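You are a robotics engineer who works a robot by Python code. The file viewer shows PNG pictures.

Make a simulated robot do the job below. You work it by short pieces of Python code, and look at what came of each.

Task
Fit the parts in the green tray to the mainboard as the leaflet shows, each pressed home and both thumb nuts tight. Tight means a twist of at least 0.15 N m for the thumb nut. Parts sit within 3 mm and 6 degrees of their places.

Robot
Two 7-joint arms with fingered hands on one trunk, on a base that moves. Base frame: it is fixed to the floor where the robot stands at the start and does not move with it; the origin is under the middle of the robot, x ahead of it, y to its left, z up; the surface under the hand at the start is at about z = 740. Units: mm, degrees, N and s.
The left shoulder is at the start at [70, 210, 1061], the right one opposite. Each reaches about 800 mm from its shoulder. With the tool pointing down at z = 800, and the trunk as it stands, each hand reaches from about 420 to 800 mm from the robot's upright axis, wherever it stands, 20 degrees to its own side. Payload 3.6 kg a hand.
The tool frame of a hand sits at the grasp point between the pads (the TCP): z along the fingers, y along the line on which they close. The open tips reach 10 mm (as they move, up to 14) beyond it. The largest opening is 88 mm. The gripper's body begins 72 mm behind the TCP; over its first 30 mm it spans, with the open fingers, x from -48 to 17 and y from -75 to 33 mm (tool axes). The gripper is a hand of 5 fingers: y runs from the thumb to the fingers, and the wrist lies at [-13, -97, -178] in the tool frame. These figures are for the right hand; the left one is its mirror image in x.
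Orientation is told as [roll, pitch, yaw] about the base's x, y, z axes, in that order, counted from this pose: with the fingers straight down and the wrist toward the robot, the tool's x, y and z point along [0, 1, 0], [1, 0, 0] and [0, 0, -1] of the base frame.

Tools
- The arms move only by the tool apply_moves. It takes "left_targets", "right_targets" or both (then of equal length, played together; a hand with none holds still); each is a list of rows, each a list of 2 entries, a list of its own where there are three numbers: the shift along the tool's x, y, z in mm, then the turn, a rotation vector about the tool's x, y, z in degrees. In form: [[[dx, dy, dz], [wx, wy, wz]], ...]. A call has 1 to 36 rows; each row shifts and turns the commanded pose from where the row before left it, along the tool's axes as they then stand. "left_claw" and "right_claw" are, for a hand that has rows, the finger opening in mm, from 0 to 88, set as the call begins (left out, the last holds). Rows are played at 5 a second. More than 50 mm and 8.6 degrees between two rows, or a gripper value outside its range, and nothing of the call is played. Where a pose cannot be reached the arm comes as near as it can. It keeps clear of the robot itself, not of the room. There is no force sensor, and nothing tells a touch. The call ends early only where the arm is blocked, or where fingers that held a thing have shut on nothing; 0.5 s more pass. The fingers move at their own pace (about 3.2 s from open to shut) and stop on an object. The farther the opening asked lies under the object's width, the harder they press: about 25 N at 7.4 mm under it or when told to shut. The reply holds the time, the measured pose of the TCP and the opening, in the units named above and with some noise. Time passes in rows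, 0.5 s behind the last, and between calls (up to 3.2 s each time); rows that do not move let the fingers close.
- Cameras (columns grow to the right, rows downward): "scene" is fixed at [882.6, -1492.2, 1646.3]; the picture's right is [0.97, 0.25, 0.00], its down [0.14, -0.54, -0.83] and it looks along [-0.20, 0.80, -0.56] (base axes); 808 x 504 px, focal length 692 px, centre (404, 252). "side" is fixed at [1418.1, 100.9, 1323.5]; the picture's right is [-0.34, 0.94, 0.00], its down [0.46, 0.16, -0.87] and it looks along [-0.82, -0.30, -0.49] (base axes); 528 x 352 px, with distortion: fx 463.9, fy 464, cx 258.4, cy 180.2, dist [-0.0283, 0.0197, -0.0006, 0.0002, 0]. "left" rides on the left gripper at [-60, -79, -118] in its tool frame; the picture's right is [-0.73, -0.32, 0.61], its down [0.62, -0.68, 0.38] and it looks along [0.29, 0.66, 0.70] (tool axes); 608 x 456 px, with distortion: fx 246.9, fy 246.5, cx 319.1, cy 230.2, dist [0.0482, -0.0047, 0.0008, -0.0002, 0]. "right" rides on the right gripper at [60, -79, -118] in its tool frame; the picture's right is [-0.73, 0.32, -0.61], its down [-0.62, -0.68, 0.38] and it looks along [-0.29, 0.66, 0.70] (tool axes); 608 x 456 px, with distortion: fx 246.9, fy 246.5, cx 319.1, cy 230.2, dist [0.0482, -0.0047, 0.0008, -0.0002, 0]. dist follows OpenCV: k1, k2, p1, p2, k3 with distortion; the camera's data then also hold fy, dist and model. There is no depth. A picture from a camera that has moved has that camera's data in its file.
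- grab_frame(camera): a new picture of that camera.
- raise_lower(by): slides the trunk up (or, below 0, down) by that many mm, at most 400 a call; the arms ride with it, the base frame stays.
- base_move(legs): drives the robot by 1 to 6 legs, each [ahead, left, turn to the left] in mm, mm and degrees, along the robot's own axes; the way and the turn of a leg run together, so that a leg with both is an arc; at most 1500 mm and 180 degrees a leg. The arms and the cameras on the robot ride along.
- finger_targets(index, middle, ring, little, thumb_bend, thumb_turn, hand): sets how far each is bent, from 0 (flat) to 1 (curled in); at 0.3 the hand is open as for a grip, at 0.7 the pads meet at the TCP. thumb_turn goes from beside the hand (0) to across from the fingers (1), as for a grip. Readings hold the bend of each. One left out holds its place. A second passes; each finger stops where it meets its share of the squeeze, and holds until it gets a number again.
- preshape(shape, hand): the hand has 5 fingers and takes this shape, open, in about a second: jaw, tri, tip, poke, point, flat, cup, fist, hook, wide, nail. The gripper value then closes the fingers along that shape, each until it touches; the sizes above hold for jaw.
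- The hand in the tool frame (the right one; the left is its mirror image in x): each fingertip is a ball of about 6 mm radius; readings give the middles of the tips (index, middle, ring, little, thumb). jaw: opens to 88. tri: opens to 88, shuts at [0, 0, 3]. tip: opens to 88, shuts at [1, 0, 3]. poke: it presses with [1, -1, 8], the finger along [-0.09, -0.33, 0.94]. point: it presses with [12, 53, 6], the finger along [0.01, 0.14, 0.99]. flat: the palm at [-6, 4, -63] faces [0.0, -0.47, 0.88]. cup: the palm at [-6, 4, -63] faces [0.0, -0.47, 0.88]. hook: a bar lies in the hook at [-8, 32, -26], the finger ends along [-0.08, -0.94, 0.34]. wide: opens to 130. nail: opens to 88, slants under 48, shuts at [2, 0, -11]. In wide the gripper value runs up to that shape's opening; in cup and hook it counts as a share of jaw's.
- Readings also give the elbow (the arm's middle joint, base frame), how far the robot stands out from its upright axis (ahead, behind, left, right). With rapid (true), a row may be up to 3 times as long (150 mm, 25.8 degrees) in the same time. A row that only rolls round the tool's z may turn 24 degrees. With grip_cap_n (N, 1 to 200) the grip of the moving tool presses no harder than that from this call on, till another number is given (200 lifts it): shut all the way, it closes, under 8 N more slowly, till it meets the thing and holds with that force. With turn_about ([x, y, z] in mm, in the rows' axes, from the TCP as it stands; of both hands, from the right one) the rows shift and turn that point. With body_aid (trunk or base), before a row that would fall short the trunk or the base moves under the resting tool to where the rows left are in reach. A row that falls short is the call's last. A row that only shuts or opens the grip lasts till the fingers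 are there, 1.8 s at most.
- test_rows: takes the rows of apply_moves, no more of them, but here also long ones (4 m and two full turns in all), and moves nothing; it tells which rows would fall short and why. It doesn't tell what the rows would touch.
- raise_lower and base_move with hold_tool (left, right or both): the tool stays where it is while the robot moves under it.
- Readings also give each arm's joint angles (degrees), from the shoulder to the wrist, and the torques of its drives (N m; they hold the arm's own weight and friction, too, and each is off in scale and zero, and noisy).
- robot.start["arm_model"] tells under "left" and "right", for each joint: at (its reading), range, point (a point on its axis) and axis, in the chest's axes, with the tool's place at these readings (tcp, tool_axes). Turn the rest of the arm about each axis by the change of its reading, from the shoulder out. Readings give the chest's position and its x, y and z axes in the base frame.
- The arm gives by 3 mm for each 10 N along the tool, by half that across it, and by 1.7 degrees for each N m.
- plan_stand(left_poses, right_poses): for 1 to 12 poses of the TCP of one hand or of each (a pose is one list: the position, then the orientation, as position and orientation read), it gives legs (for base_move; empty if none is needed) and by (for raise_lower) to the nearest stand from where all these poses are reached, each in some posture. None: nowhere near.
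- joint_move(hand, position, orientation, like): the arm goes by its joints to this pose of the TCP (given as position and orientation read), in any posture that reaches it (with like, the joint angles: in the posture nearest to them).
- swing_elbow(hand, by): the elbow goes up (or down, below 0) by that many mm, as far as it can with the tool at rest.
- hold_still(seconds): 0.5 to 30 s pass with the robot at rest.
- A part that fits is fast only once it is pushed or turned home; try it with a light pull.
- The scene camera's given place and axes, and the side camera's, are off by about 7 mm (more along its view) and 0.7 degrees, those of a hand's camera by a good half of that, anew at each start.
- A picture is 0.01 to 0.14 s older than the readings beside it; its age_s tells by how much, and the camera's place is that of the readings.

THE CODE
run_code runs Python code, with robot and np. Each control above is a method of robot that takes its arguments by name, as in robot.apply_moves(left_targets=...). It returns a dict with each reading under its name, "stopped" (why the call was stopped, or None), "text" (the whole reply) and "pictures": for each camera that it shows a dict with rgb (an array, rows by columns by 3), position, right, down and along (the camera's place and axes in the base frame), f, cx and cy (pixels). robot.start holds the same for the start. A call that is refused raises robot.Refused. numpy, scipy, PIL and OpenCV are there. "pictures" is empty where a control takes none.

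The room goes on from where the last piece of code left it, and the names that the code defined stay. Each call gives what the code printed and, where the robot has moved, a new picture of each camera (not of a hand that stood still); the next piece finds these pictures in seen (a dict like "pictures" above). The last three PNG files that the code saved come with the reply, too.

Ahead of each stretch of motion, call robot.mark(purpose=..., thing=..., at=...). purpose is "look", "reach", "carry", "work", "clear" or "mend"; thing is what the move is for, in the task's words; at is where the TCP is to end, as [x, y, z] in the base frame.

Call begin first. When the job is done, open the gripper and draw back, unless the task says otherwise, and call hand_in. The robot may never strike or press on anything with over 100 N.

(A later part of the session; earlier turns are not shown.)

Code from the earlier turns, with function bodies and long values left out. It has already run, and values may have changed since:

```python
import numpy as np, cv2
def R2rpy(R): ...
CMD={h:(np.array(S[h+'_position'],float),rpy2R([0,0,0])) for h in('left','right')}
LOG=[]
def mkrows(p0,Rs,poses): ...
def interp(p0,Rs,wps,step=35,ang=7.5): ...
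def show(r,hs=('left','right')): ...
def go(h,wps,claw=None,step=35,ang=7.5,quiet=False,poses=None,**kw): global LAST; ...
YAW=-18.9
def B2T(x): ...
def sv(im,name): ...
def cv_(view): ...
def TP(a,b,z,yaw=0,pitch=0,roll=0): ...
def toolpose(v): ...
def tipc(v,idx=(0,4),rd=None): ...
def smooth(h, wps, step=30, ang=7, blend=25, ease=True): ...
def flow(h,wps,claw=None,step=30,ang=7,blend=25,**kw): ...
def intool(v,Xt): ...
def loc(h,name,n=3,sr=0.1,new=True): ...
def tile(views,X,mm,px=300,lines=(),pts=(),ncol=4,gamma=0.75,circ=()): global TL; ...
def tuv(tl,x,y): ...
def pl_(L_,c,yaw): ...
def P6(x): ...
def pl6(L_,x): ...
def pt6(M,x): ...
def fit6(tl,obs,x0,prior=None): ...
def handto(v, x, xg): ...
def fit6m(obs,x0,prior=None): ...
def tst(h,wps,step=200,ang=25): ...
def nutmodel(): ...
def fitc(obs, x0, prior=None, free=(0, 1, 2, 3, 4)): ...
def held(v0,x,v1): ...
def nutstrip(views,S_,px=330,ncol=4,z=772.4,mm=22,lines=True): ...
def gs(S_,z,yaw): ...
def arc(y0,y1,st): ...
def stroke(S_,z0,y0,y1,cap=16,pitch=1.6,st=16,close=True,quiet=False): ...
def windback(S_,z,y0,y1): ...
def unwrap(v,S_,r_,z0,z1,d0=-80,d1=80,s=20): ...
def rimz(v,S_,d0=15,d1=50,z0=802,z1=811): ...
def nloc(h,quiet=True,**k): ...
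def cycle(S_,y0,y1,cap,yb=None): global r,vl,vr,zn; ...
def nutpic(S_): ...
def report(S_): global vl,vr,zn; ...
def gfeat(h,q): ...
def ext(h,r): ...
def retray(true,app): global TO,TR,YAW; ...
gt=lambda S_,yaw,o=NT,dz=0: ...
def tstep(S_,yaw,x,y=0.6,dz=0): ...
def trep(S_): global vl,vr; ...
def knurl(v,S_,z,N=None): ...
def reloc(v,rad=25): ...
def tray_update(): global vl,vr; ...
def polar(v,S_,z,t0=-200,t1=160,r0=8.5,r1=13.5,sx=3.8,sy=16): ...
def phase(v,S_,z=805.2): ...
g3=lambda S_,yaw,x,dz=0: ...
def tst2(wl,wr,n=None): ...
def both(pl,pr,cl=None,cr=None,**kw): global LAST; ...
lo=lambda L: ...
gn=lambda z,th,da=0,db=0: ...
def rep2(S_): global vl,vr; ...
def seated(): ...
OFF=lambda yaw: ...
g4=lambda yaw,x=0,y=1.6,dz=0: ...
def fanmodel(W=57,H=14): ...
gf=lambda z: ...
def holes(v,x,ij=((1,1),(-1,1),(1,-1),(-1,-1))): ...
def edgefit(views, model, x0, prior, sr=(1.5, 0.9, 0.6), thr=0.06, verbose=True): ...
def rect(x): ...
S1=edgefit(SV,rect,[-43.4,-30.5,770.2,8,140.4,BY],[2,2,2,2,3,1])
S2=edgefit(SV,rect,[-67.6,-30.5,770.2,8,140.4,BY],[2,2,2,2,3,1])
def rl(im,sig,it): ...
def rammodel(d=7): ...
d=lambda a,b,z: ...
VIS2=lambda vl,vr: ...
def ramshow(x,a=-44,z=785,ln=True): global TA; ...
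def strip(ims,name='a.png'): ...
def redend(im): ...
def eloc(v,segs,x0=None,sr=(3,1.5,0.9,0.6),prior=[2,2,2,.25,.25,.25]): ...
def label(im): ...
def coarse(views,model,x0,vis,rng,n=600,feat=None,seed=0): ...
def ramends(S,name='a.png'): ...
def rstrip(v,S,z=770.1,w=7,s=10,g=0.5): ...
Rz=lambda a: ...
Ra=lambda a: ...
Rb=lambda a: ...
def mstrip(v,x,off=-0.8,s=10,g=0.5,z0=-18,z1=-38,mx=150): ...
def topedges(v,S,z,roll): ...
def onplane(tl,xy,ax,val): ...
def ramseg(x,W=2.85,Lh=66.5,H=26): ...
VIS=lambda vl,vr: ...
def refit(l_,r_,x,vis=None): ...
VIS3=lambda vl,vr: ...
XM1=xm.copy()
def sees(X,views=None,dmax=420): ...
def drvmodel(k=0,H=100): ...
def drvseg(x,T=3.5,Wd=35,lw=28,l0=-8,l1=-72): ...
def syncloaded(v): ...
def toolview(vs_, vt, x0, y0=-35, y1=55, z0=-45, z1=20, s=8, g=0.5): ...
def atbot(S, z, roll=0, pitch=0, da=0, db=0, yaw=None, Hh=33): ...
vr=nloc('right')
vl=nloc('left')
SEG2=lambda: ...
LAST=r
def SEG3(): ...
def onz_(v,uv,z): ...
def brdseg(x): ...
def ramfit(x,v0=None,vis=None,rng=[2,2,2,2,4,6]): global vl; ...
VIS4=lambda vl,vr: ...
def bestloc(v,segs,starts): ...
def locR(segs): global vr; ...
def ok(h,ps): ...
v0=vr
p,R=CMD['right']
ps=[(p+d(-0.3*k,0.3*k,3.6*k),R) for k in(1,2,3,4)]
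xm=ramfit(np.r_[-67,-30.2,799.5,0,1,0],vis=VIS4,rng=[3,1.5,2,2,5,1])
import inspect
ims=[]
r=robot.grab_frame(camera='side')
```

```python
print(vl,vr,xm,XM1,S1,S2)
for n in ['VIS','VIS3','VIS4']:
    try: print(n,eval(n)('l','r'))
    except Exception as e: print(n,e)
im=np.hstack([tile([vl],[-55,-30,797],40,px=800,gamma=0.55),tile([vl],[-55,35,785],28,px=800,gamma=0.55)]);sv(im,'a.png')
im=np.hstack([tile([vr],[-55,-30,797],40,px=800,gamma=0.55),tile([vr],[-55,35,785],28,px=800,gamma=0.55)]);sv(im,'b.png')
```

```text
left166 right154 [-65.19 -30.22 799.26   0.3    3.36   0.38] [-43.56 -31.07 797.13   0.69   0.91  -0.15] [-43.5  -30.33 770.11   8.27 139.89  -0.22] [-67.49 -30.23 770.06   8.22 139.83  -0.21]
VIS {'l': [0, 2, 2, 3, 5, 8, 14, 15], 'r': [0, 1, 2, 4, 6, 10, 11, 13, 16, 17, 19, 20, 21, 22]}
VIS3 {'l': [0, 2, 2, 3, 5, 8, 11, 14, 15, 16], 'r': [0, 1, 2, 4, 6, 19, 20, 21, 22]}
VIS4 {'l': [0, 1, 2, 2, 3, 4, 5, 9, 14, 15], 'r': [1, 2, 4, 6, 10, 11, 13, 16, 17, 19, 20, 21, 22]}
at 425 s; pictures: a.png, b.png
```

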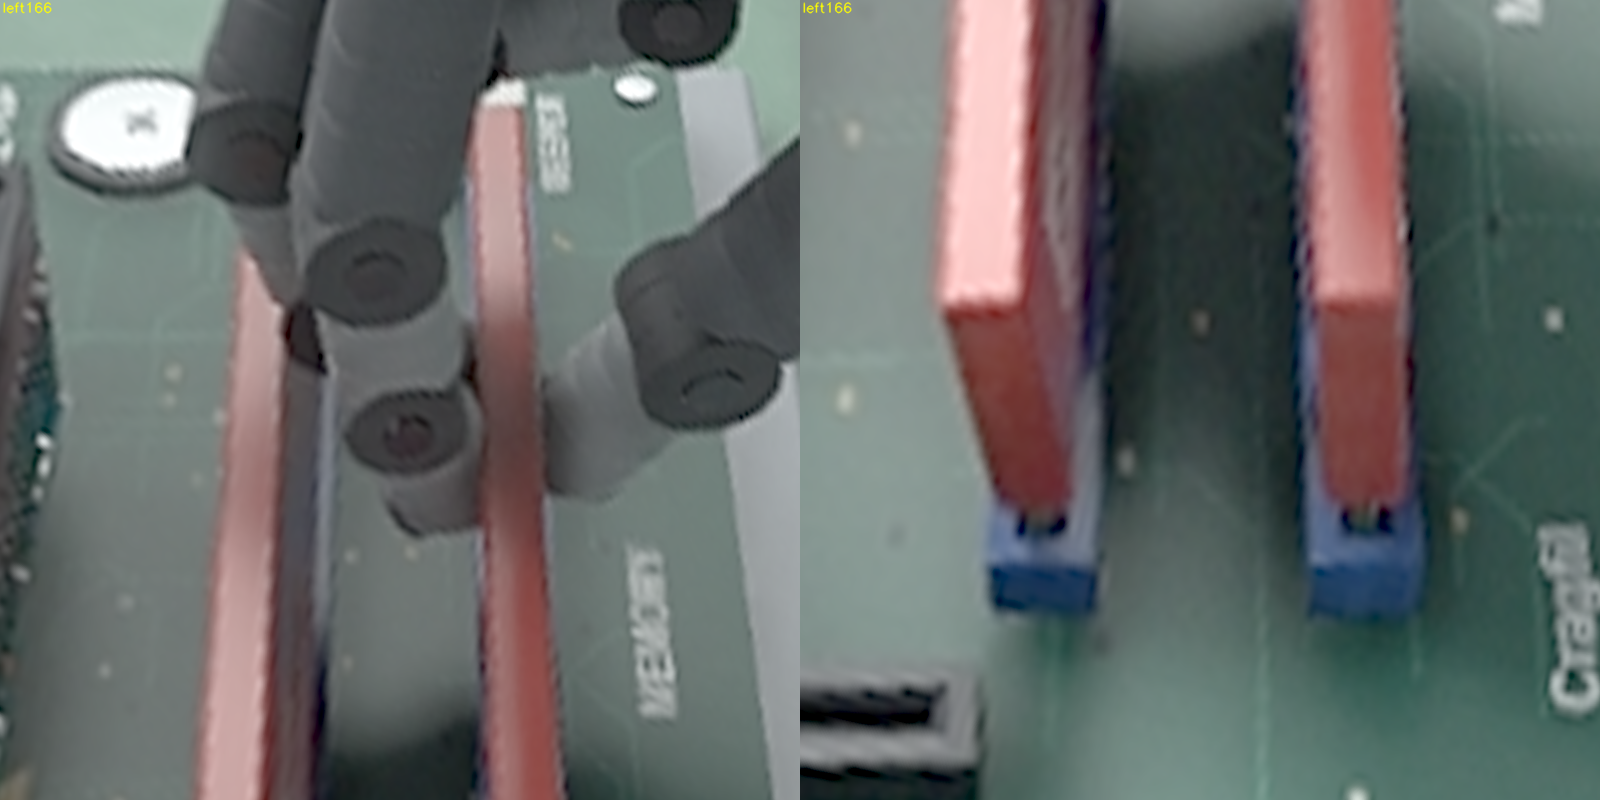

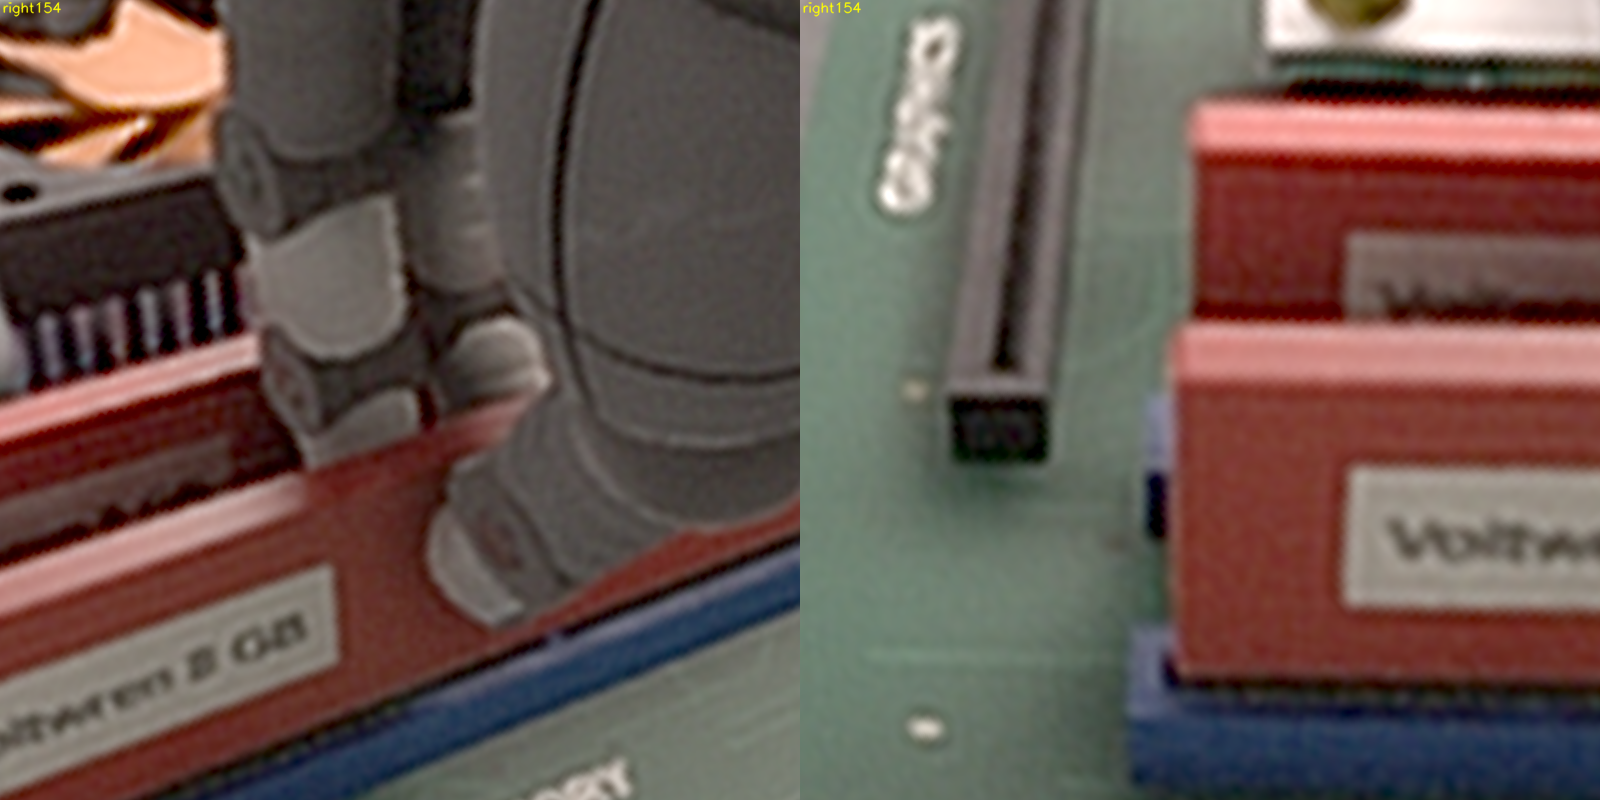

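```python
for h,c,r in LOG[-26:]:
    if h!='right':continue
    print(r['t'],'cmd',B2T(c[0]).round(1),(R2rpy(c[1])-[0,0,YAW]).round(1),'meas',B2T(r['right_position']).round(1),r['right_orientation'],'gap',r['right_finger_gap'],'tips',[r['right_fingertips'][i] for i in (0,1,4)],'F',ext('right',r)[:3])
p,R=CMD['right']
tst('right',[(p+d(-3,0,0),R),(p+d(-4,0,-14),R)],step=4)
```

```text
378.9 cmd [-43.5 -27.6 800.4] [-4.5 -4.7 -2.6] meas [-43.6 -28.1 799.9] [-4.4, -4.4, -21.6] gap 1.0 tips [[7.7, 4.7, 4.3], [-7.1, 5.8, 2.7], [0.8, -8.8, 2.8]] F [ 0.08 -1.02 -1.53]
380.5 cmd [-43.7 -29.8 793.8] [ 0.5 -3.6 -3.7] meas [-43.9 -29.6 798. ] [0.3, -3.4, -22.3] gap 1.0 tips [[7.7, 4.7, 4.3], [-7.1, 5.8, 2.7], [-0.3, -9.1, 2.8]] F [-1.02 -3.46  6.88]
382.4 cmd [-44.5 -30.  783.8] [ 1.6 -8.5 -3.9] meas [-44.5 -29.9 793.1] [1.5, -8.5, -22.7] gap 0.9 tips [[9.2, 3.8, 3.2], [-10.2, 5.0, 2.1], [-0.5, -7.8, 1.8]] F [-2.48 -1.63 23.79]
383.7 cmd [-43.7 -30.4 778.2] [  3.8 -10.8  -4.3] meas [-43.7 -28.  791. ] [3.9, -11.1, -22.9] gap 1.7 tips [[8.7, 6.9, 4.1], [-6.0, 8.6, 2.8], [0.9, -4.5, 1.2]] F [-1.29 -2.19 28.67]
385.0 cmd [-45.3 -29.6 792.6] [  3.8 -10.8  -4.3] meas [-45.2 -29.3 792.2] [3.6, -10.5, -23.0] gap 1.9 tips [[8.6, 6.3, 4.2], [-7.1, 8.4, 3.0], [0.3, -6.6, 1.9]] F [ 0.96 -1.68 -1.33]
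388.1 cmd [-43.6 -57.5 794. ] [-0.  -6.  -1.5] meas [-43.1 -57.7 794.4] [-0.1, -5.8, -20.2] gap 12.2 tips [[9.1, 11.6, 4.4], [-7.4, 17.6, 5.1], [-0.2, -11.1, 2.1]] F [ 0.51 -1.45 -1.52]
389.9 cmd [-43.6 -57.5 794. ] [-0.  -6.  -1.5] meas [-42.6 -56.5 795. ] [0.1, -5.8, -20.0] gap 2.2 tips [[3.1, 5.9, 2.6], [-9.8, 4.5, 3.4], [-0.8, -8.5, 1.7]] F [ 0.46  4.75 -0.65]
391.9 cmd [-43.1 -57.5 782. ] [-0.  -6.  -1.5] meas [-42.8 -57.4 791.5] [0.2, -6.2, -20.4] gap 1.7 tips [[5.0, 4.3, 2.9], [-5.7, 5.1, 2.0], [0.2, -7.5, 2.3]] F [-2.15 -5.69 20.07]
393.1 cmd [-42.9 -56.8 776.5] [-2.2 -6.1 -1.3] meas [-42.2 -58.7 789.5] [-1.6, -6.7, -20.3] gap 1.2 tips [[7.8, 3.6, 3.3], [-4.1, 5.2, 3.2], [0.2, -7.5, 2.3]] F [-2.68 -8.31 32.59]
394.8 cmd [-43.6 -57.5 795.5] [-0.  -6.  -1.5] meas [-43.1 -57.3 792.9] [-0.2, -5.9, -20.3] gap 0.6 tips [[8.9, 4.9, 3.1], [-4.7, 4.9, 3.8], [0.8, -8.1, 2.9]] F [ 1.46 -3.89 -9.3 ]
396.4 cmd [-44.  -57.5 812. ] [-0.  -6.  -1.5] meas [-43.4 -58.1 813.5] [-0.1, -6.1, -20.1] gap 15.1 tips [[7.7, 13.6, 3.0], [-7.2, 13.9, 3.8], [-0.6, -14.5, 3.4]] F [ 0.27 -0.6  -0.43]
399.9 cmd [ 120.4 -246.3  792. ] [ 0.  -5.  -0.2] meas [ 120.5 -245.7  792.9] [-0.1, -4.8, -18.9] gap 15.2 tips [[7.7, 13.0, 3.5], [-7.2, 13.9, 3.8], [-0.6, -14.5, 3.4]] F [-0.83 -1.01  0.23]
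401.0 cmd [ 121.2 -246.6  774.5] [ 0.  -5.  -0.1] meas [ 121.3 -247.1  774.7] [0.0, -4.8, -18.9] gap 15.2 tips [[7.7, 13.0, 3.5], [-7.2, 13.9, 3.8], [-0.6, -14.5, 3.4]] F [ 1.02  0.   -1.78]
402.7 cmd [ 121.2 -246.6  774.5] [ 0.  -5.  -0.1] meas [ 121.  -247.4  774.8] [0.0, -4.8, -18.9] gap 0.4 tips [[8.9, 6.6, 2.8], [-4.9, 6.2, 3.1], [2.2, -6.5, 2.1]] F [-0.78 -1.62 -1.12]
404.2 cmd [ 121.2 -246.6  791.5] [ 0.  -5.  -0.2] meas [ 122.1 -246.7  791.1] [0.0, -4.8, -18.9] gap 0.4 tips [[8.9, 6.6, 2.8], [-4.9, 6.2, 3.1], [2.2, -6.5, 2.1]] F [ 1.33  0.26 -2.47]
408.7 cmd [-70.3 -31.3 803.5] [-1.  -9.5 -2.9] meas [-72.3 -31.8 806.5] [-1.0, -9.9, -21.0] gap 1.2 tips [[2.6, 5.8, 2.8], [-7.4, 4.3, 1.8], [3.2, -6.5, 1.7]] F [-0.46 -0.37  5.24]
410.8 cmd [-70.  -30.  815.1] [-8.  -5.6  8. ] meas [-71.9 -30.6 813.5] [-8.1, -6.0, -10.6] gap 1.9 tips [[8.3, 6.4, 3.4], [-6.8, 7.3, 4.3], [0.0, -6.8, 1.4]] F [ 0.33 -0.76 -0.93]
414.4 cmd [-70.2 -30.4 803.5] [-2.5 -9.2 -2.3] meas [-69.2 -30.2 802.2] [-2.3, -9.1, -20.7] gap 0.8 tips [[8.5, 6.1, 2.8], [-8.0, 6.0, 3.1], [-0.6, -7.9, 3.1]] F [ 0.7  -0.95 -0.38]
415.5 cmd [-71.1 -30.  803. ] [-3.8 -8.4  0.7] meas [-69.4 -30.1 803. ] [-4.0, -8.4, -18.0] gap 2.7 tips [[7.1, 5.9, 2.8], [-8.0, 6.0, 3.1], [0.3, -7.7, 2.4]] F [ 0.51 -0.91  0.07]
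417.0 cmd [-70.6 -29.7 796.2] [-5.  -8.2  0.9] meas [-69.5 -28.6 798.7] [-5.2, -8.3, -17.8] gap 2.8 tips [[7.1, 5.9, 2.8], [-8.0, 6.0, 3.1], [0.3, -7.7, 2.4]] F [-0.66 -1.93  5.83]
417.9 cmd [-70.  -28.5 793.8] [-7.  -8.2  1.2] meas [-70.6 -29.2 797.8] [-6.3, -8.7, -17.6] gap 3.0 tips [[7.1, 5.9, 2.8], [-8.0, 6.0, 3.1], [-0.6, -7.9, 2.2]] F [-0.3  -1.51  6.98]
419.2 cmd [-68.7 -29.3 786.6] [-6.2 -9.4  1. ] meas [-69.6 -29.8 797. ] [-6.2, -8.7, -17.7] gap 2.4 tips [[7.9, 5.1, 3.0], [-7.5, 4.9, 2.1], [-0.6, -7.9, 2.2]] F [-0.45 -1.15  8.41]
420.3 cmd [-68.9 -29.8 787.1] [-4.1 -9.5  0.7] meas [-69.8 -29.5 797.1] [-4.2, -8.8, -18.2] gap 1.9 tips [[6.7, 5.8, 2.6], [-7.9, 6.8, 3.3], [-0.6, -8.0, 2.3]] F [-0.28 -0.63  8.29]
421.9 cmd [-68.9 -30.  786.3] [ -1.7 -10.    0.1] meas [-67.8 -28.4 796.6] [-1.7, -9.9, -18.5] gap 2.8 tips [[7.0, 6.5, 3.4], [-8.1, 6.2, 2.5], [-1.1, -6.3, 1.7]] F [-3.19 -2.18 20.64]
423.5 cmd [-69.  -30.6 779.7] [  0.1 -12.1  -0.3] meas [-68.8 -29.9 792.1] [-0.1, -12.4, -18.5] gap 4.1 tips [[5.8, 7.1, 3.3], [-10.2, 7.0, 2.7], [-0.8, -4.8, 1.1]] F [-2.57  0.25 29.61]
424.6 cmd [-70.2 -29.4 794.1] [  0.1 -12.1  -0.3] meas [-68.3 -29.  794.7] [-0.2, -11.9, -18.6] gap 3.1 tips [[6.0, 7.4, 3.2], [-9.8, 8.0, 2.6], [-0.8, -4.8, 1.1]] F [ 1.34  3.13 -3.03]
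5 rows: right hand would fall short: row 3, 4, 5 (row 3: the arm would meet the robot's body; short by 4.0 mm and 0.0 degrees; the last pose is in reach with the trunk moved by -50.0 mm; with body_aid the robot looks for a place from which the rows are in reach)
at 425 s; pictures: scene, side
```

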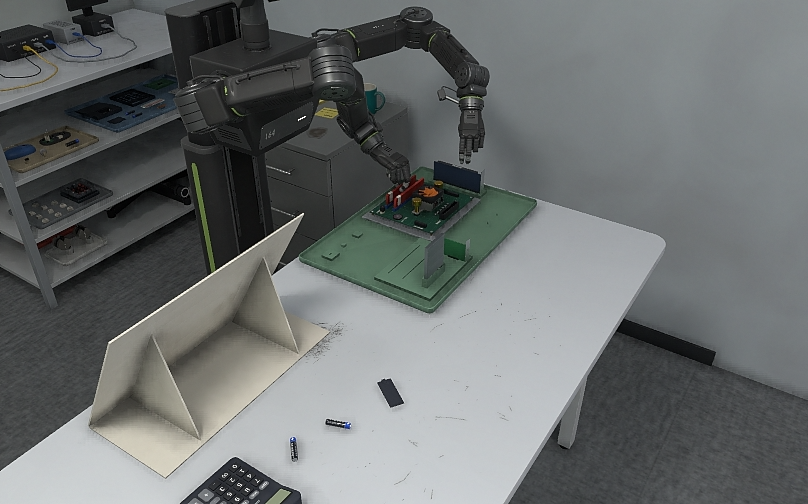

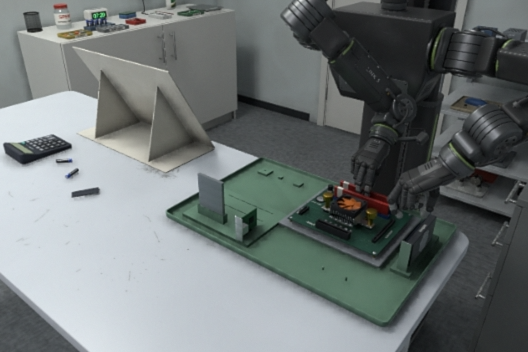

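```python
def reach(h,poses):
    t=robot.test_rows(**{h+'_targets':mkrows(*CMD[h],poses)})['text'].split('\n')[0]
    return 'ok' if 'every row' in t else t[:150]
for pit in (-12,-11,-10):
  for a_ in (-72,-73.5):
    for yw in (-0.3,):
        ps=interp(*CMD['right'],[TP(a_,-29.6,794,yw,pit,0.1),TP(a_,-30,779,yw,pit,0.1)],step=4)
        print(pit,a_,yw,reach('right',ps))
```

```text
-12 -72 -0.3 ok
-12 -73.5 -0.3 right hand would fall short: row 4, 5 (row 4: the arm would meet the robot's body; short by 3.0 mm and 0.0 degrees; the last pose is in reach with the
-11 -72 -0.3 ok
-11 -73.5 -0.3 ok
-10 -72 -0.3 ok
-10 -73.5 -0.3 ok
at 425 s; pictures: scene, side
```

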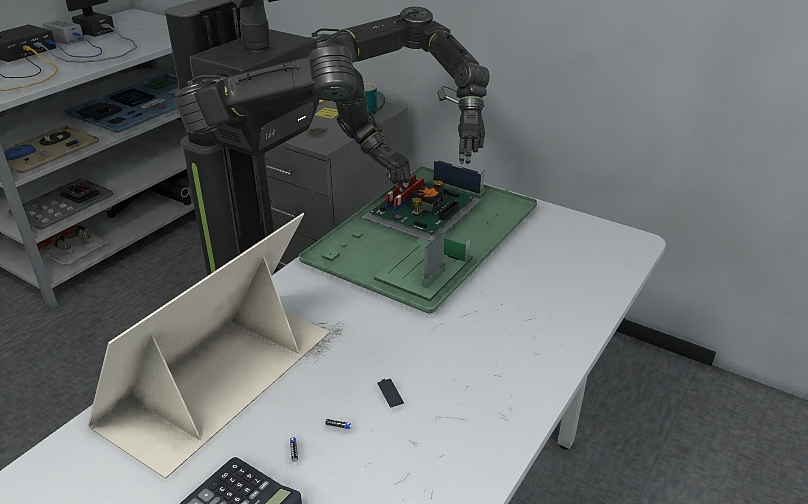

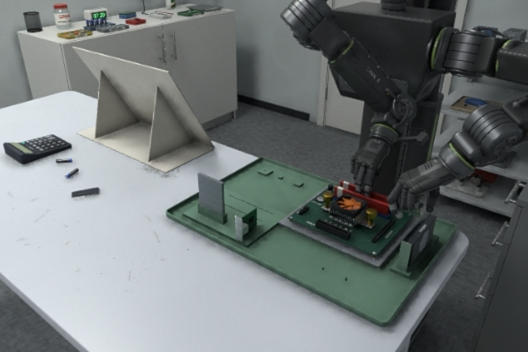

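```python
g=TP(-73.0,-30,782,-0.3,-11,0.1)
robot.mark(purpose='work',thing='second memory module',at=list(map(float,g[0])))
ps=[TP(-72.6,-29.6,793.5,-0.3,-11.3,0.1),TP(-73,-29.8,790,-0.3,-11,0.1),TP(-73,-29.9,786,-0.3,-11,0.1),g]
ok('right',ps)
v0=vr
r=go('right',None,poses=ps);print(ext('right',r))
xm=ramfit(xm,v0,vis=VIS4)
im=np.hstack([tile([vl],[-55,-30,797],40,px=800,gamma=0.55),tile([vl],[-55,35,785],28,px=800,gamma=0.55,lines=pl6(rammodel(5),xm))]);sv(im,'a.png')
```

```text
t 425.8 stopped None
right pos [488.5, 30.6, 793.3] ori [0.0, -11.7, -18.6] gap 3.8 | cmd [485.6  31.1 782. ] [  0.1 -11.  -18.8]
   q [111.3, -21.4, -122.1, 111.0, 58.3, -81.1, 142.3] tau [1.35, 0.93, -1.58, 2.51, 2.06, 1.7, -0.27]
   tips [[6.0, 7.4, 3.2], [-9.8, 8.0, 2.6], [-21.6, -3.8, -54.9], [-30.9, -4.8, -59.0], [-0.8, -4.8, 1.1]]
[ 1.38  1.02 23.81  0.    0.01  0.08]
few specks 1 | tool [-70.75 -29.7  793.18] cmd- [ -2.25  -0.3  -11.18]
right155 tool [-71.87 -29.48 792.47] cmd- [ -1.13  -0.52 -10.47] n 113 med px 0.14 ['n 113 med px 0.14', 'n 112 med px 0.14', 'n 112 med px 0.14', 'n 112 med px 0.14']
left167 pnp n 15 rms px 0.18 | tool [ 35.69 109.52 851.03] cmd- [ 1.91  0.26 -0.99]
(961, 262.76, 249.78, 36.5)
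pred [-67.63 -30.22 797.27   0.48   3.51   0.46]
coarse -7.42 [-68.62 -30.1  799.35  -0.01  -1.67   0.03]
right155 [-68.57 -30.29 799.35   0.26  -2.39   0.32   2.85  66.49  26.67] red bottom ends [[-67.88, 36.33, 773.68], [-67.1, -96.66, 773.07]]
  pcb ends [[-67.59, 36.37, 766.69], [-66.81, -96.63, 766.07]]
at 426 s; pictures: scene, side, a.png
```

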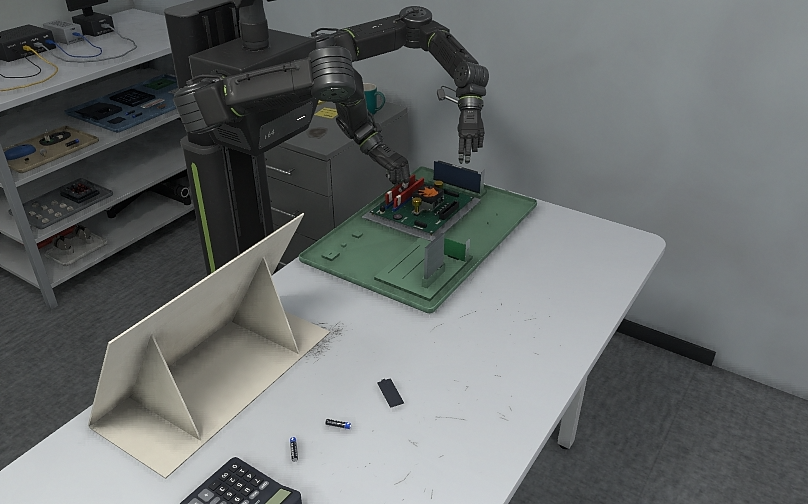

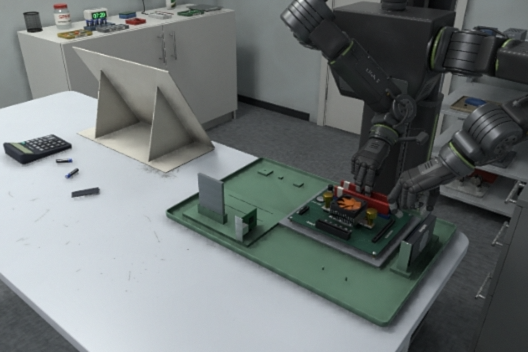

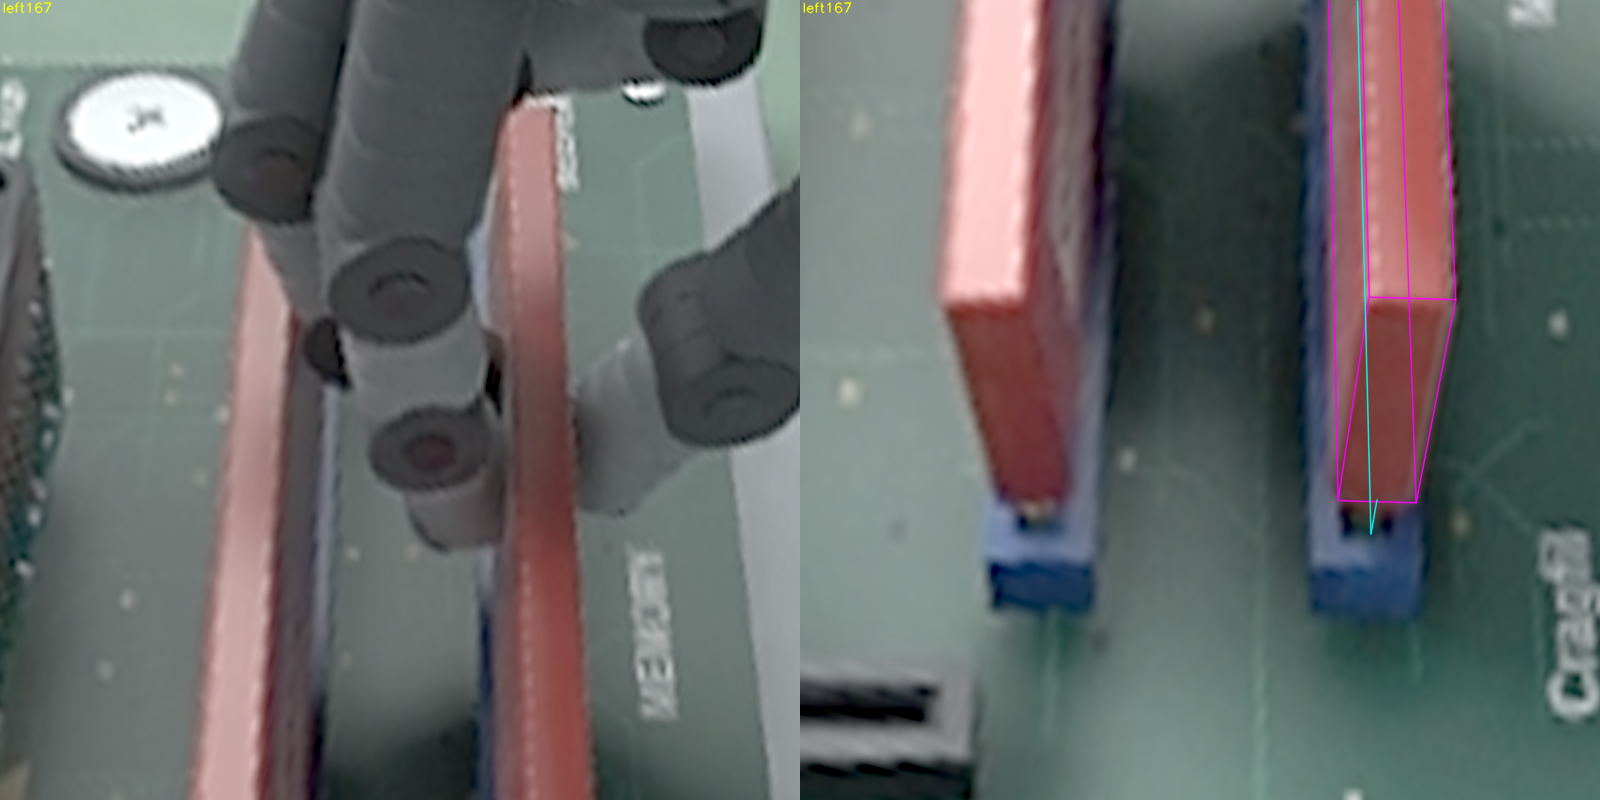

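```python
g=TP(-72.2,-30,776.5,-0.3,-11,0.1)
ps=[TP(-72.3,-30,779,-0.3,-11,0.1),g,g]
ok('right',ps)
v0=vr
r=go('right',None,poses=ps,grip_cap_n=24);print(ext('right',r))
xm=ramfit(xm,None,vis=VIS4)
im=np.hstack([tile([vl],[-55,-30,797],40,px=800,gamma=0.55),tile([vl],[-55,35,785],28,px=800,gamma=0.55,lines=pl6(rammodel(5),xm))]);sv(im,'a.png')
```

```text
t 426.7 stopped None
right pos [488.4, 30.6, 789.7] ori [0.3, -11.7, -18.8] gap 3.1 | cmd [486.4  30.8 776.5] [  0.1 -11.  -18.8]
   q [110.6, -21.5, -122.6, 110.7, 57.8, -81.0, 142.7] tau [0.72, 0.76, -1.35, 2.55, 1.83, 2.75, -0.26]
   tips [[6.6, 7.6, 4.7], [-7.2, 8.3, 4.1], [-21.6, -3.8, -54.9], [-30.9, -4.8, -59.0], [-0.7, -3.4, 1.3]]
[ 0.76 -2.68 28.67 -0.   -0.   -0.  ]
few specks 1 | tool [-70.37 -30.16 789.93] cmd- [ -1.83   0.16 -13.43]
right156 tool [-71.31 -30.55 788.86] cmd- [ -0.89   0.55 -12.36] n 111 med px 0.11 ['n 106 med px 0.10', 'n 107 med px 0.10', 'n 107 med px 0.10', 'n 111 med px 0.11']
left168 pnp n 17 rms px 0.12 | tool [ 35.71 109.07 850.92] cmd- [ 1.89  0.71 -0.89]
(1024, 262.3, 247.65, 36.5)
coarse -7.66 [-67.27 -30.25 796.59   0.42   0.77   0.12]
right156 [-67.06 -30.42 796.57   0.69  -0.02   0.35   3.01  66.48  26.61] red bottom ends [[-67.46, 36.39, 771.37], [-66.64, -96.6, 769.76]]
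  pcb ends [[-67.46, 36.47, 764.37], [-66.63, -96.51, 762.76]]
at 427 s; pictures: scene, right, side, a.png
```

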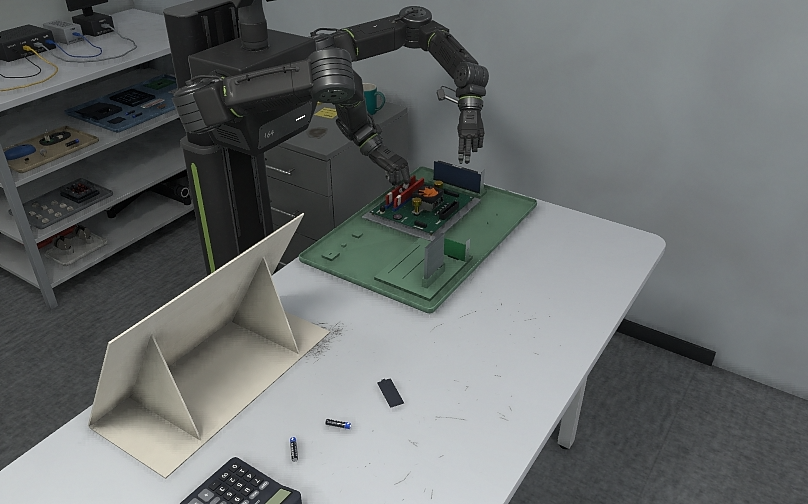

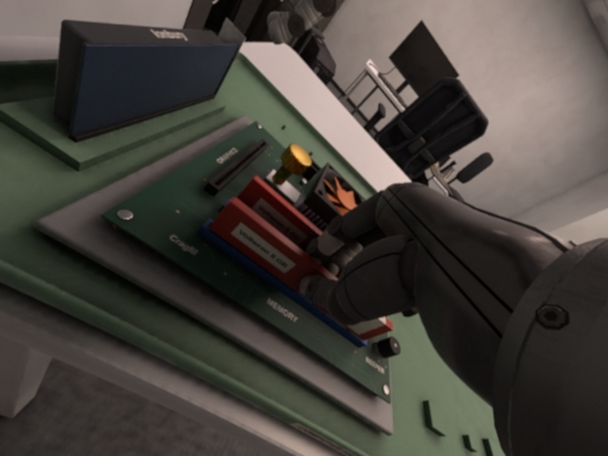

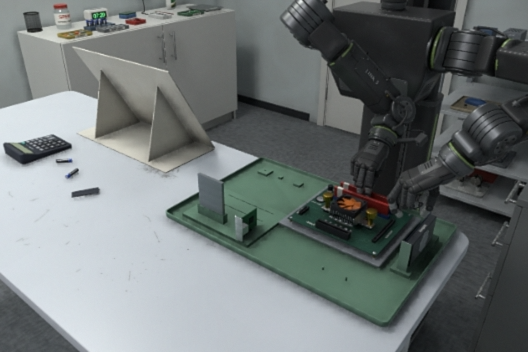

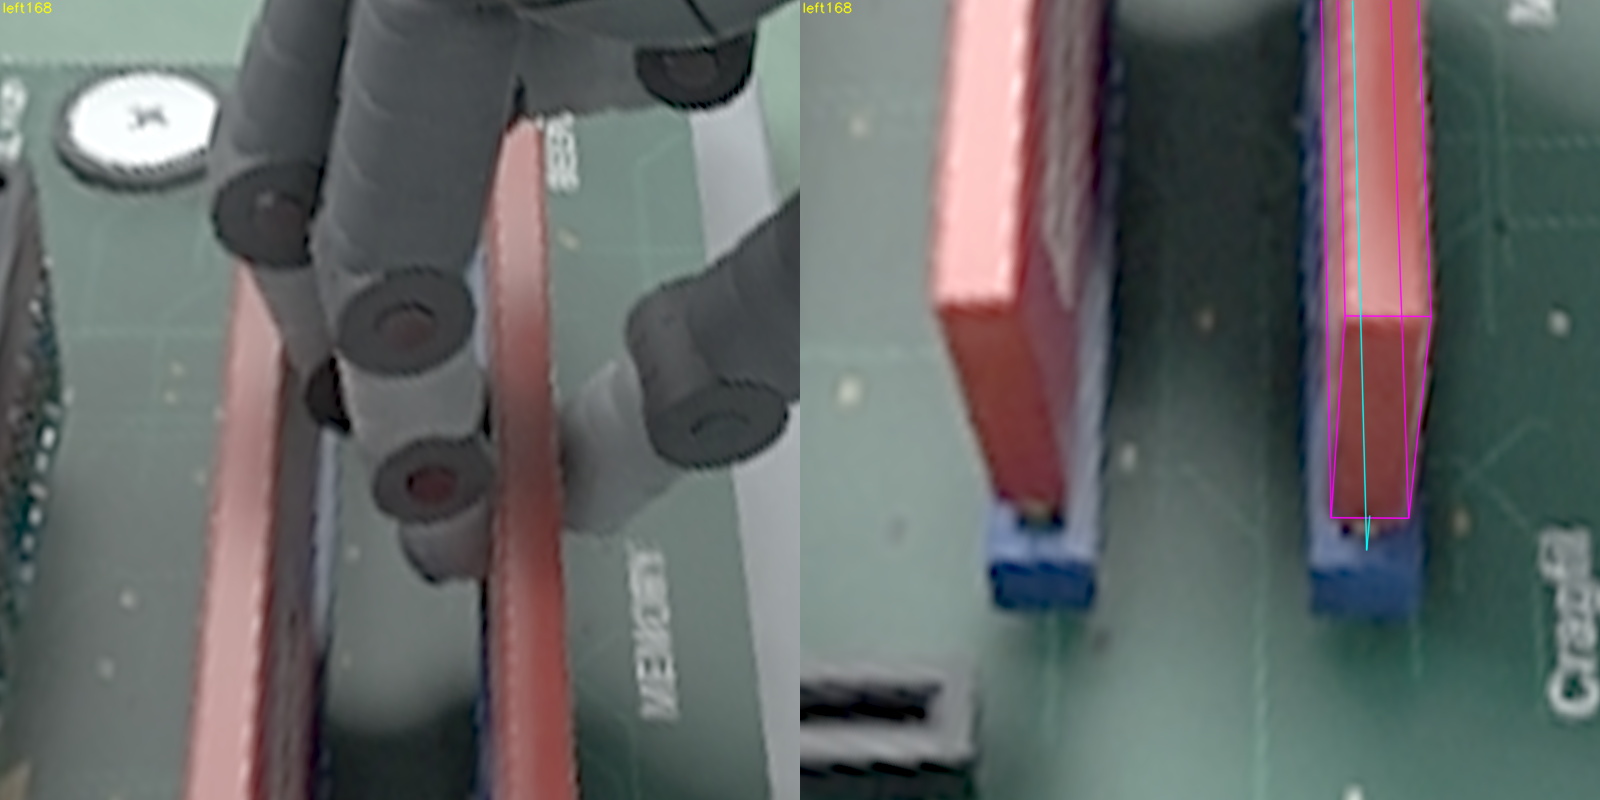

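```python
XM2=xm.copy()
g=TP(-72.0,-30.2,794.5,-0.3,-11.3,0.1)
robot.mark(purpose='work',thing='second memory module',at=list(map(float,g[0])))
ps=[TP(-72.1,-30.1,784,-0.3,-11.1,0.1),TP(-72,-30.2,791,-0.3,-11.3,0.1),g]
ok('right',ps)
r=go('right',None,poses=ps);print(ext('right',r))
xm=ramfit(xm,None,vis=VIS4)
VIS1=lambda l,r:{l:[0,1,2,2,3,4,5],r:[0,1,2,4]}
x1=coarse([vl,vr],ramseg,[-40.6,-31,797.2,0.7,6,-0.2],VIS1(vl,vr),[2,2,2,0.5,4,0.5]);x1=refit(vl,vr,x1,VIS1)
im=np.hstack([tile([vl],[-55,-30,797],40,px=800,gamma=0.55,lines=pl6(rammodel(5),x1)),tile([vl],[-55,35,785],28,px=800,gamma=0.55,lines=pl6(rammodel(5),xm)+pl6(rammodel(5),x1))]);sv(im,'a.png')
```

```text
t 427.8 stopped None
right pos [488.0, 29.2, 792.2] ori [-0.1, -11.1, -18.7] gap 0.5 | cmd [486.5  30.5 794.5] [  0.1 -11.3 -18.8]
   q [111.2, -20.8, -121.6, 111.4, 58.5, -81.4, 141.9] tau [13.05, 5.09, 5.66, -1.51, -1.07, -1.19, 0.13]
   tips [[6.5, 7.0, 4.6], [-7.1, 7.0, 2.8], [-21.6, -3.8, -54.9], [-30.9, -4.8, -59.0], [0.4, -4.4, 2.2]]
[  2.02  -1.02 -10.93  -0.01   0.     0.09]
few specks 2 | tool [-69.96 -30.58 792.72] cmd- [-2.04  0.38  1.78]
right157 tool [-70.52 -30.53 792.42] cmd- [-1.48  0.33  2.08] n 107 med px 0.11 ['n 107 med px 0.11', 'n 107 med px 0.11', 'n 106 med px 0.11', 'n 107 med px 0.11']
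left169 pnp n 18 rms px 0.10 | tool [ 37.29 109.76 850.56] cmd- [ 0.31  0.02 -0.53]
(979, 258.63, 251.23, 36.3)
coarse -7.96 [-67.22 -30.27 796.36   0.39   0.91   0.06]
right157 [-67.34 -30.33 796.56   0.58  -0.22   0.37   2.83  66.51  26.55] red bottom ends [[-67.68, 36.43, 771.24], [-66.82, -96.56, 769.88]]
  pcb ends [[-67.65, 36.5, 764.24], [-66.79, -96.49, 762.88]]
coarse -3.56 [-41.14 -30.43 798.24   0.52   4.1   -0.1 ]
right157 [-41.01 -30.82 797.69   0.35   4.84  -0.32   2.85  66.5   26.06] red bottom ends [[-42.8, 35.85, 772.19], [-43.61, -97.15, 771.38]]
at 428 s; pictures: scene, right, side, a.png
```

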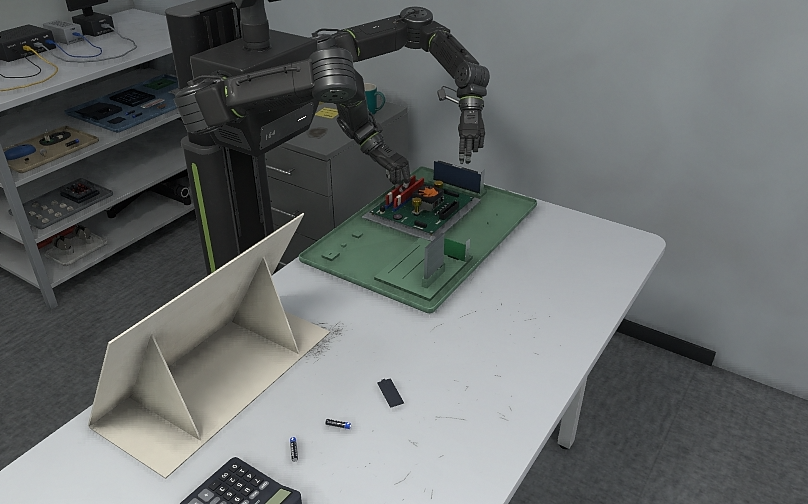

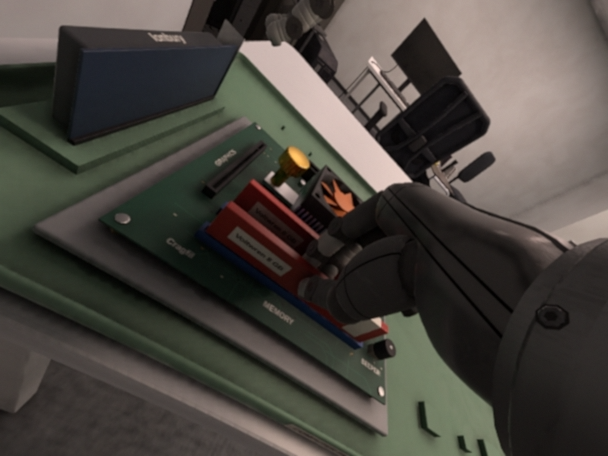

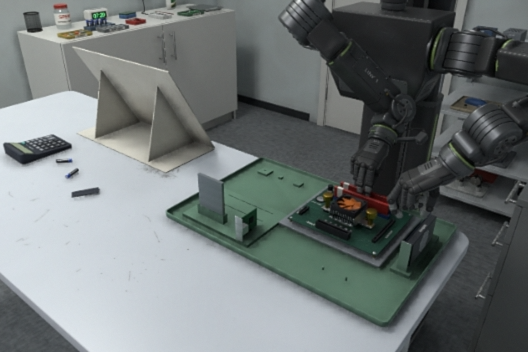

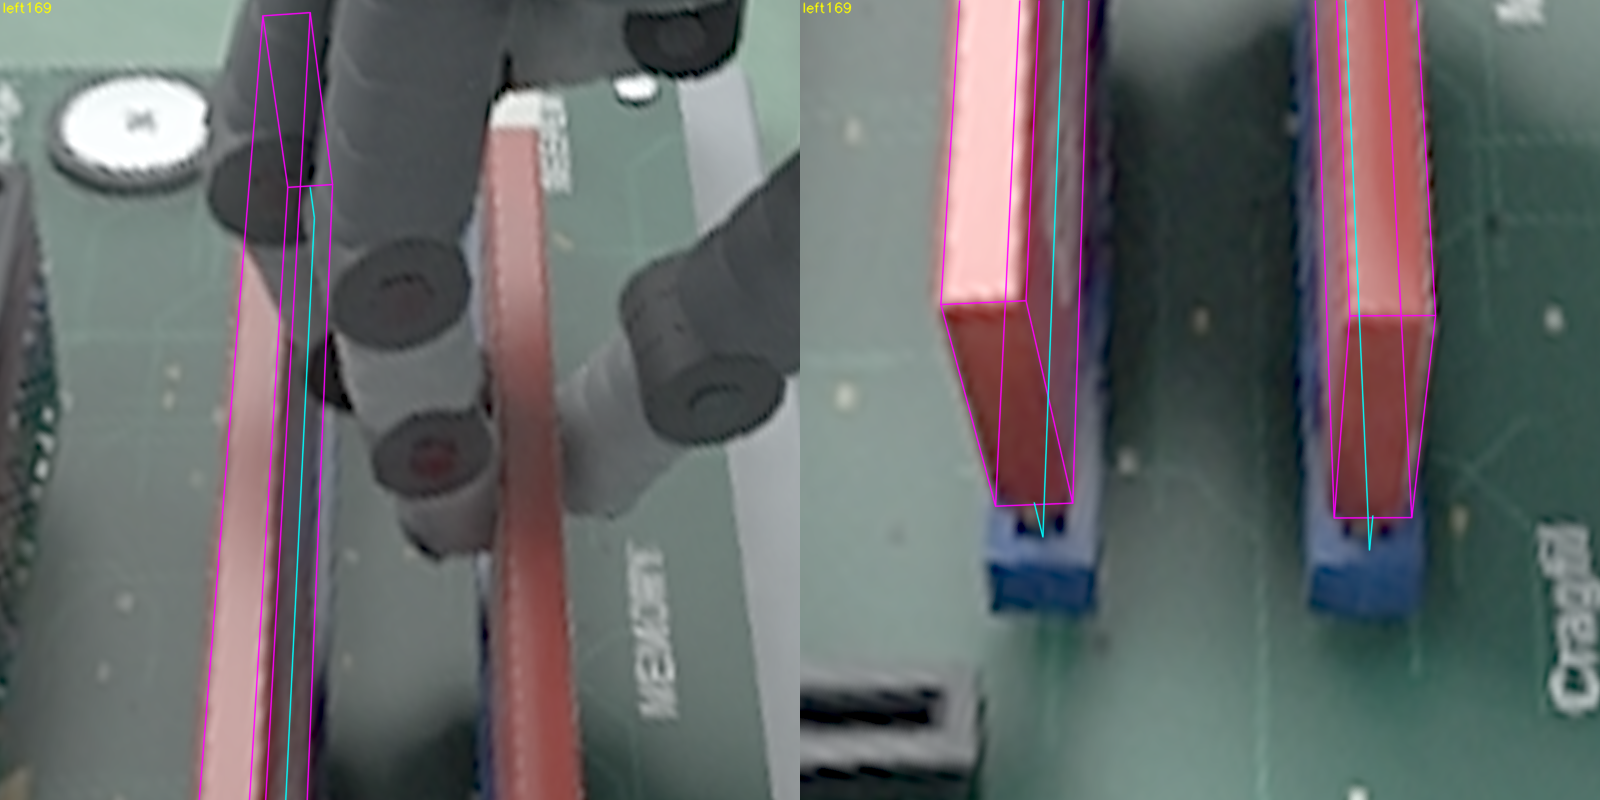

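```python
XM2=xm.copy()
im=np.hstack([toolview(vl,vr,0,s=10),toolview(vl,vr,6,s=10)]);sv(im,'a.png')
# earlier use of the tip shape
for h,c,r in LOG:
    for hh in ('left','right'):
        if h in (hh,) and r.get(hh+'_shape')=='tip':
            print(r['t'],hh,r[hh+'_finger_gap'],r[hh+'_fingertips'],ext(hh,r)[:3])
```

```text
216.5 left 33.0 [[-0.9, 21.4, 3.1], [7.7, -3.1, -40.4], [20.4, -6.2, -47.9], [31.6, -6.6, -52.3], [0.3, -20.7, 3.4]] [-0.99  0.4   1.29]
218.4 left 15.3 [[-0.1, 12.8, 3.1], [7.0, -1.9, -48.0], [21.1, -6.6, -53.5], [31.0, -6.1, -57.9], [-0.3, -15.0, 2.6]] [-1.22 -0.04  1.  ]
219.2 left 16.5 [[-0.1, 12.8, 3.1], [6.6, -1.9, -48.4], [21.1, -4.0, -55.7], [30.8, -5.1, -57.9], [-1.6, -14.8, 1.9]] [-1.96  0.31  0.36]
220.1 left 16.4 [[-0.1, 12.8, 3.1], [6.6, -1.9, -48.4], [20.8, -3.1, -55.4], [30.8, -5.1, -57.9], [-3.6, -15.7, 2.6]] [-2.77 -0.36  2.6 ]
220.9 left 16.4 [[-0.9, 13.3, 3.3], [6.6, -1.9, -48.4], [20.8, -3.1, -55.4], [30.8, -5.1, -57.9], [-3.0, -13.6, 1.9]] [-1.29 -0.91  0.76]
222.0 left 16.9 [[-7.4, 8.6, 2.1], [6.6, -1.9, -48.4], [20.8, -3.1, -55.4], [30.8, -5.1, -57.9], [4.4, 1.0, -4.0]] [7.18 1.73 0.6 ]
224.4 left 34.7 [[-0.8, 22.8, 2.9], [6.6, -3.2, -39.6], [20.7, -6.3, -47.0], [31.2, -7.2, -51.9], [0.8, -22.9, 2.6]] [-1.22  0.47  1.66]
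225.7 left 20.6 [[-1.4, 14.4, 1.9], [6.9, -2.4, -43.0], [21.3, -5.2, -49.0], [30.3, -6.6, -54.3], [-0.1, -15.1, 2.4]] [-0.51  0.85  1.07]
226.5 left 20.0 [[-1.4, 14.4, 1.9], [6.9, -3.2, -48.7], [21.1, -4.8, -53.0], [29.5, -6.9, -58.1], [-0.1, -15.1, 2.4]] [-0.27  1.89  5.99]
227.0 left 20.1 [[-1.4, 14.4, 1.9], [7.0, -1.8, -49.3], [20.8, -3.6, -53.6], [31.8, -5.0, -59.1], [-0.1, -15.1, 2.4]] [-1.54  2.47 11.6 ]
227.5 left 20.2 [[-1.4, 14.4, 1.9], [7.0, -1.8, -49.3], [20.6, -4.4, -54.8], [31.8, -5.0, -59.1], [-0.1, -15.1, 2.4]] [ 0.07  1.84 16.54]
228.9 left 19.8 [[0.1, 13.9, 3.8], [7.0, -1.8, -49.3], [20.6, -4.4, -54.8], [31.8, -5.0, -59.1], [-6.1, -13.9, 2.0]] [-0.78 -1.41  2.81]
229.8 left 17.0 [[-1.3, 11.0, 1.6], [7.0, -1.6, -49.9], [20.6, -4.4, -54.8], [31.8, -5.0, -59.1], [5.8, -8.9, 0.6]] [2.19 1.9  3.84]
231.4 left 29.8 [[0.4, 21.9, 2.5], [8.2, -2.6, -40.0], [21.4, -5.9, -46.2], [30.2, -6.0, -53.9], [0.2, -20.8, 3.2]] [-0.09  0.46  0.22]
233.1 left 14.6 [[-0.3, 14.2, 3.3], [7.5, -3.6, -46.6], [20.5, -5.8, -52.3], [29.7, -6.8, -57.0], [0.1, -13.6, 2.3]] [-3.75  1.14  0.94]
234.3 left 14.6 [[0.1, 12.4, 3.8], [6.9, -2.2, -49.7], [21.3, -3.9, -55.0], [30.9, -5.0, -59.1], [-6.2, -13.6, 1.5]] [-4.25 -0.44  1.48]
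235.1 left 14.3 [[0.1, 12.4, 3.8], [6.9, -2.2, -49.7], [21.3, -3.9, -55.0], [30.9, -5.0, -59.1], [-6.2, -13.6, 1.5]] [-5.76 -0.01  0.34]
235.7 left 14.7 [[0.4, 14.1, 2.7], [6.9, -2.2, -49.7], [21.3, -3.9, -55.0], [30.9, -5.0, -59.1], [-4.0, -13.5, 2.6]] [-1.43  4.51  6.64]
236.4 left 14.6 [[0.4, 14.1, 2.7], [6.9, -2.2, -49.7], [21.3, -3.9, -55.0], [30.9, -5.0, -59.1], [-1.8, -12.6, 1.8]] [-2.11  5.21  9.91]
237.9 left 40.6 [[0.3, 25.9, 2.5], [7.2, -3.5, -40.5], [21.0, -5.2, -47.5], [31.3, -6.7, -53.6], [0.6, -27.9, 2.4]] [ 0.45 -0.23  0.17]
at 428 s; pictures: a.png
```

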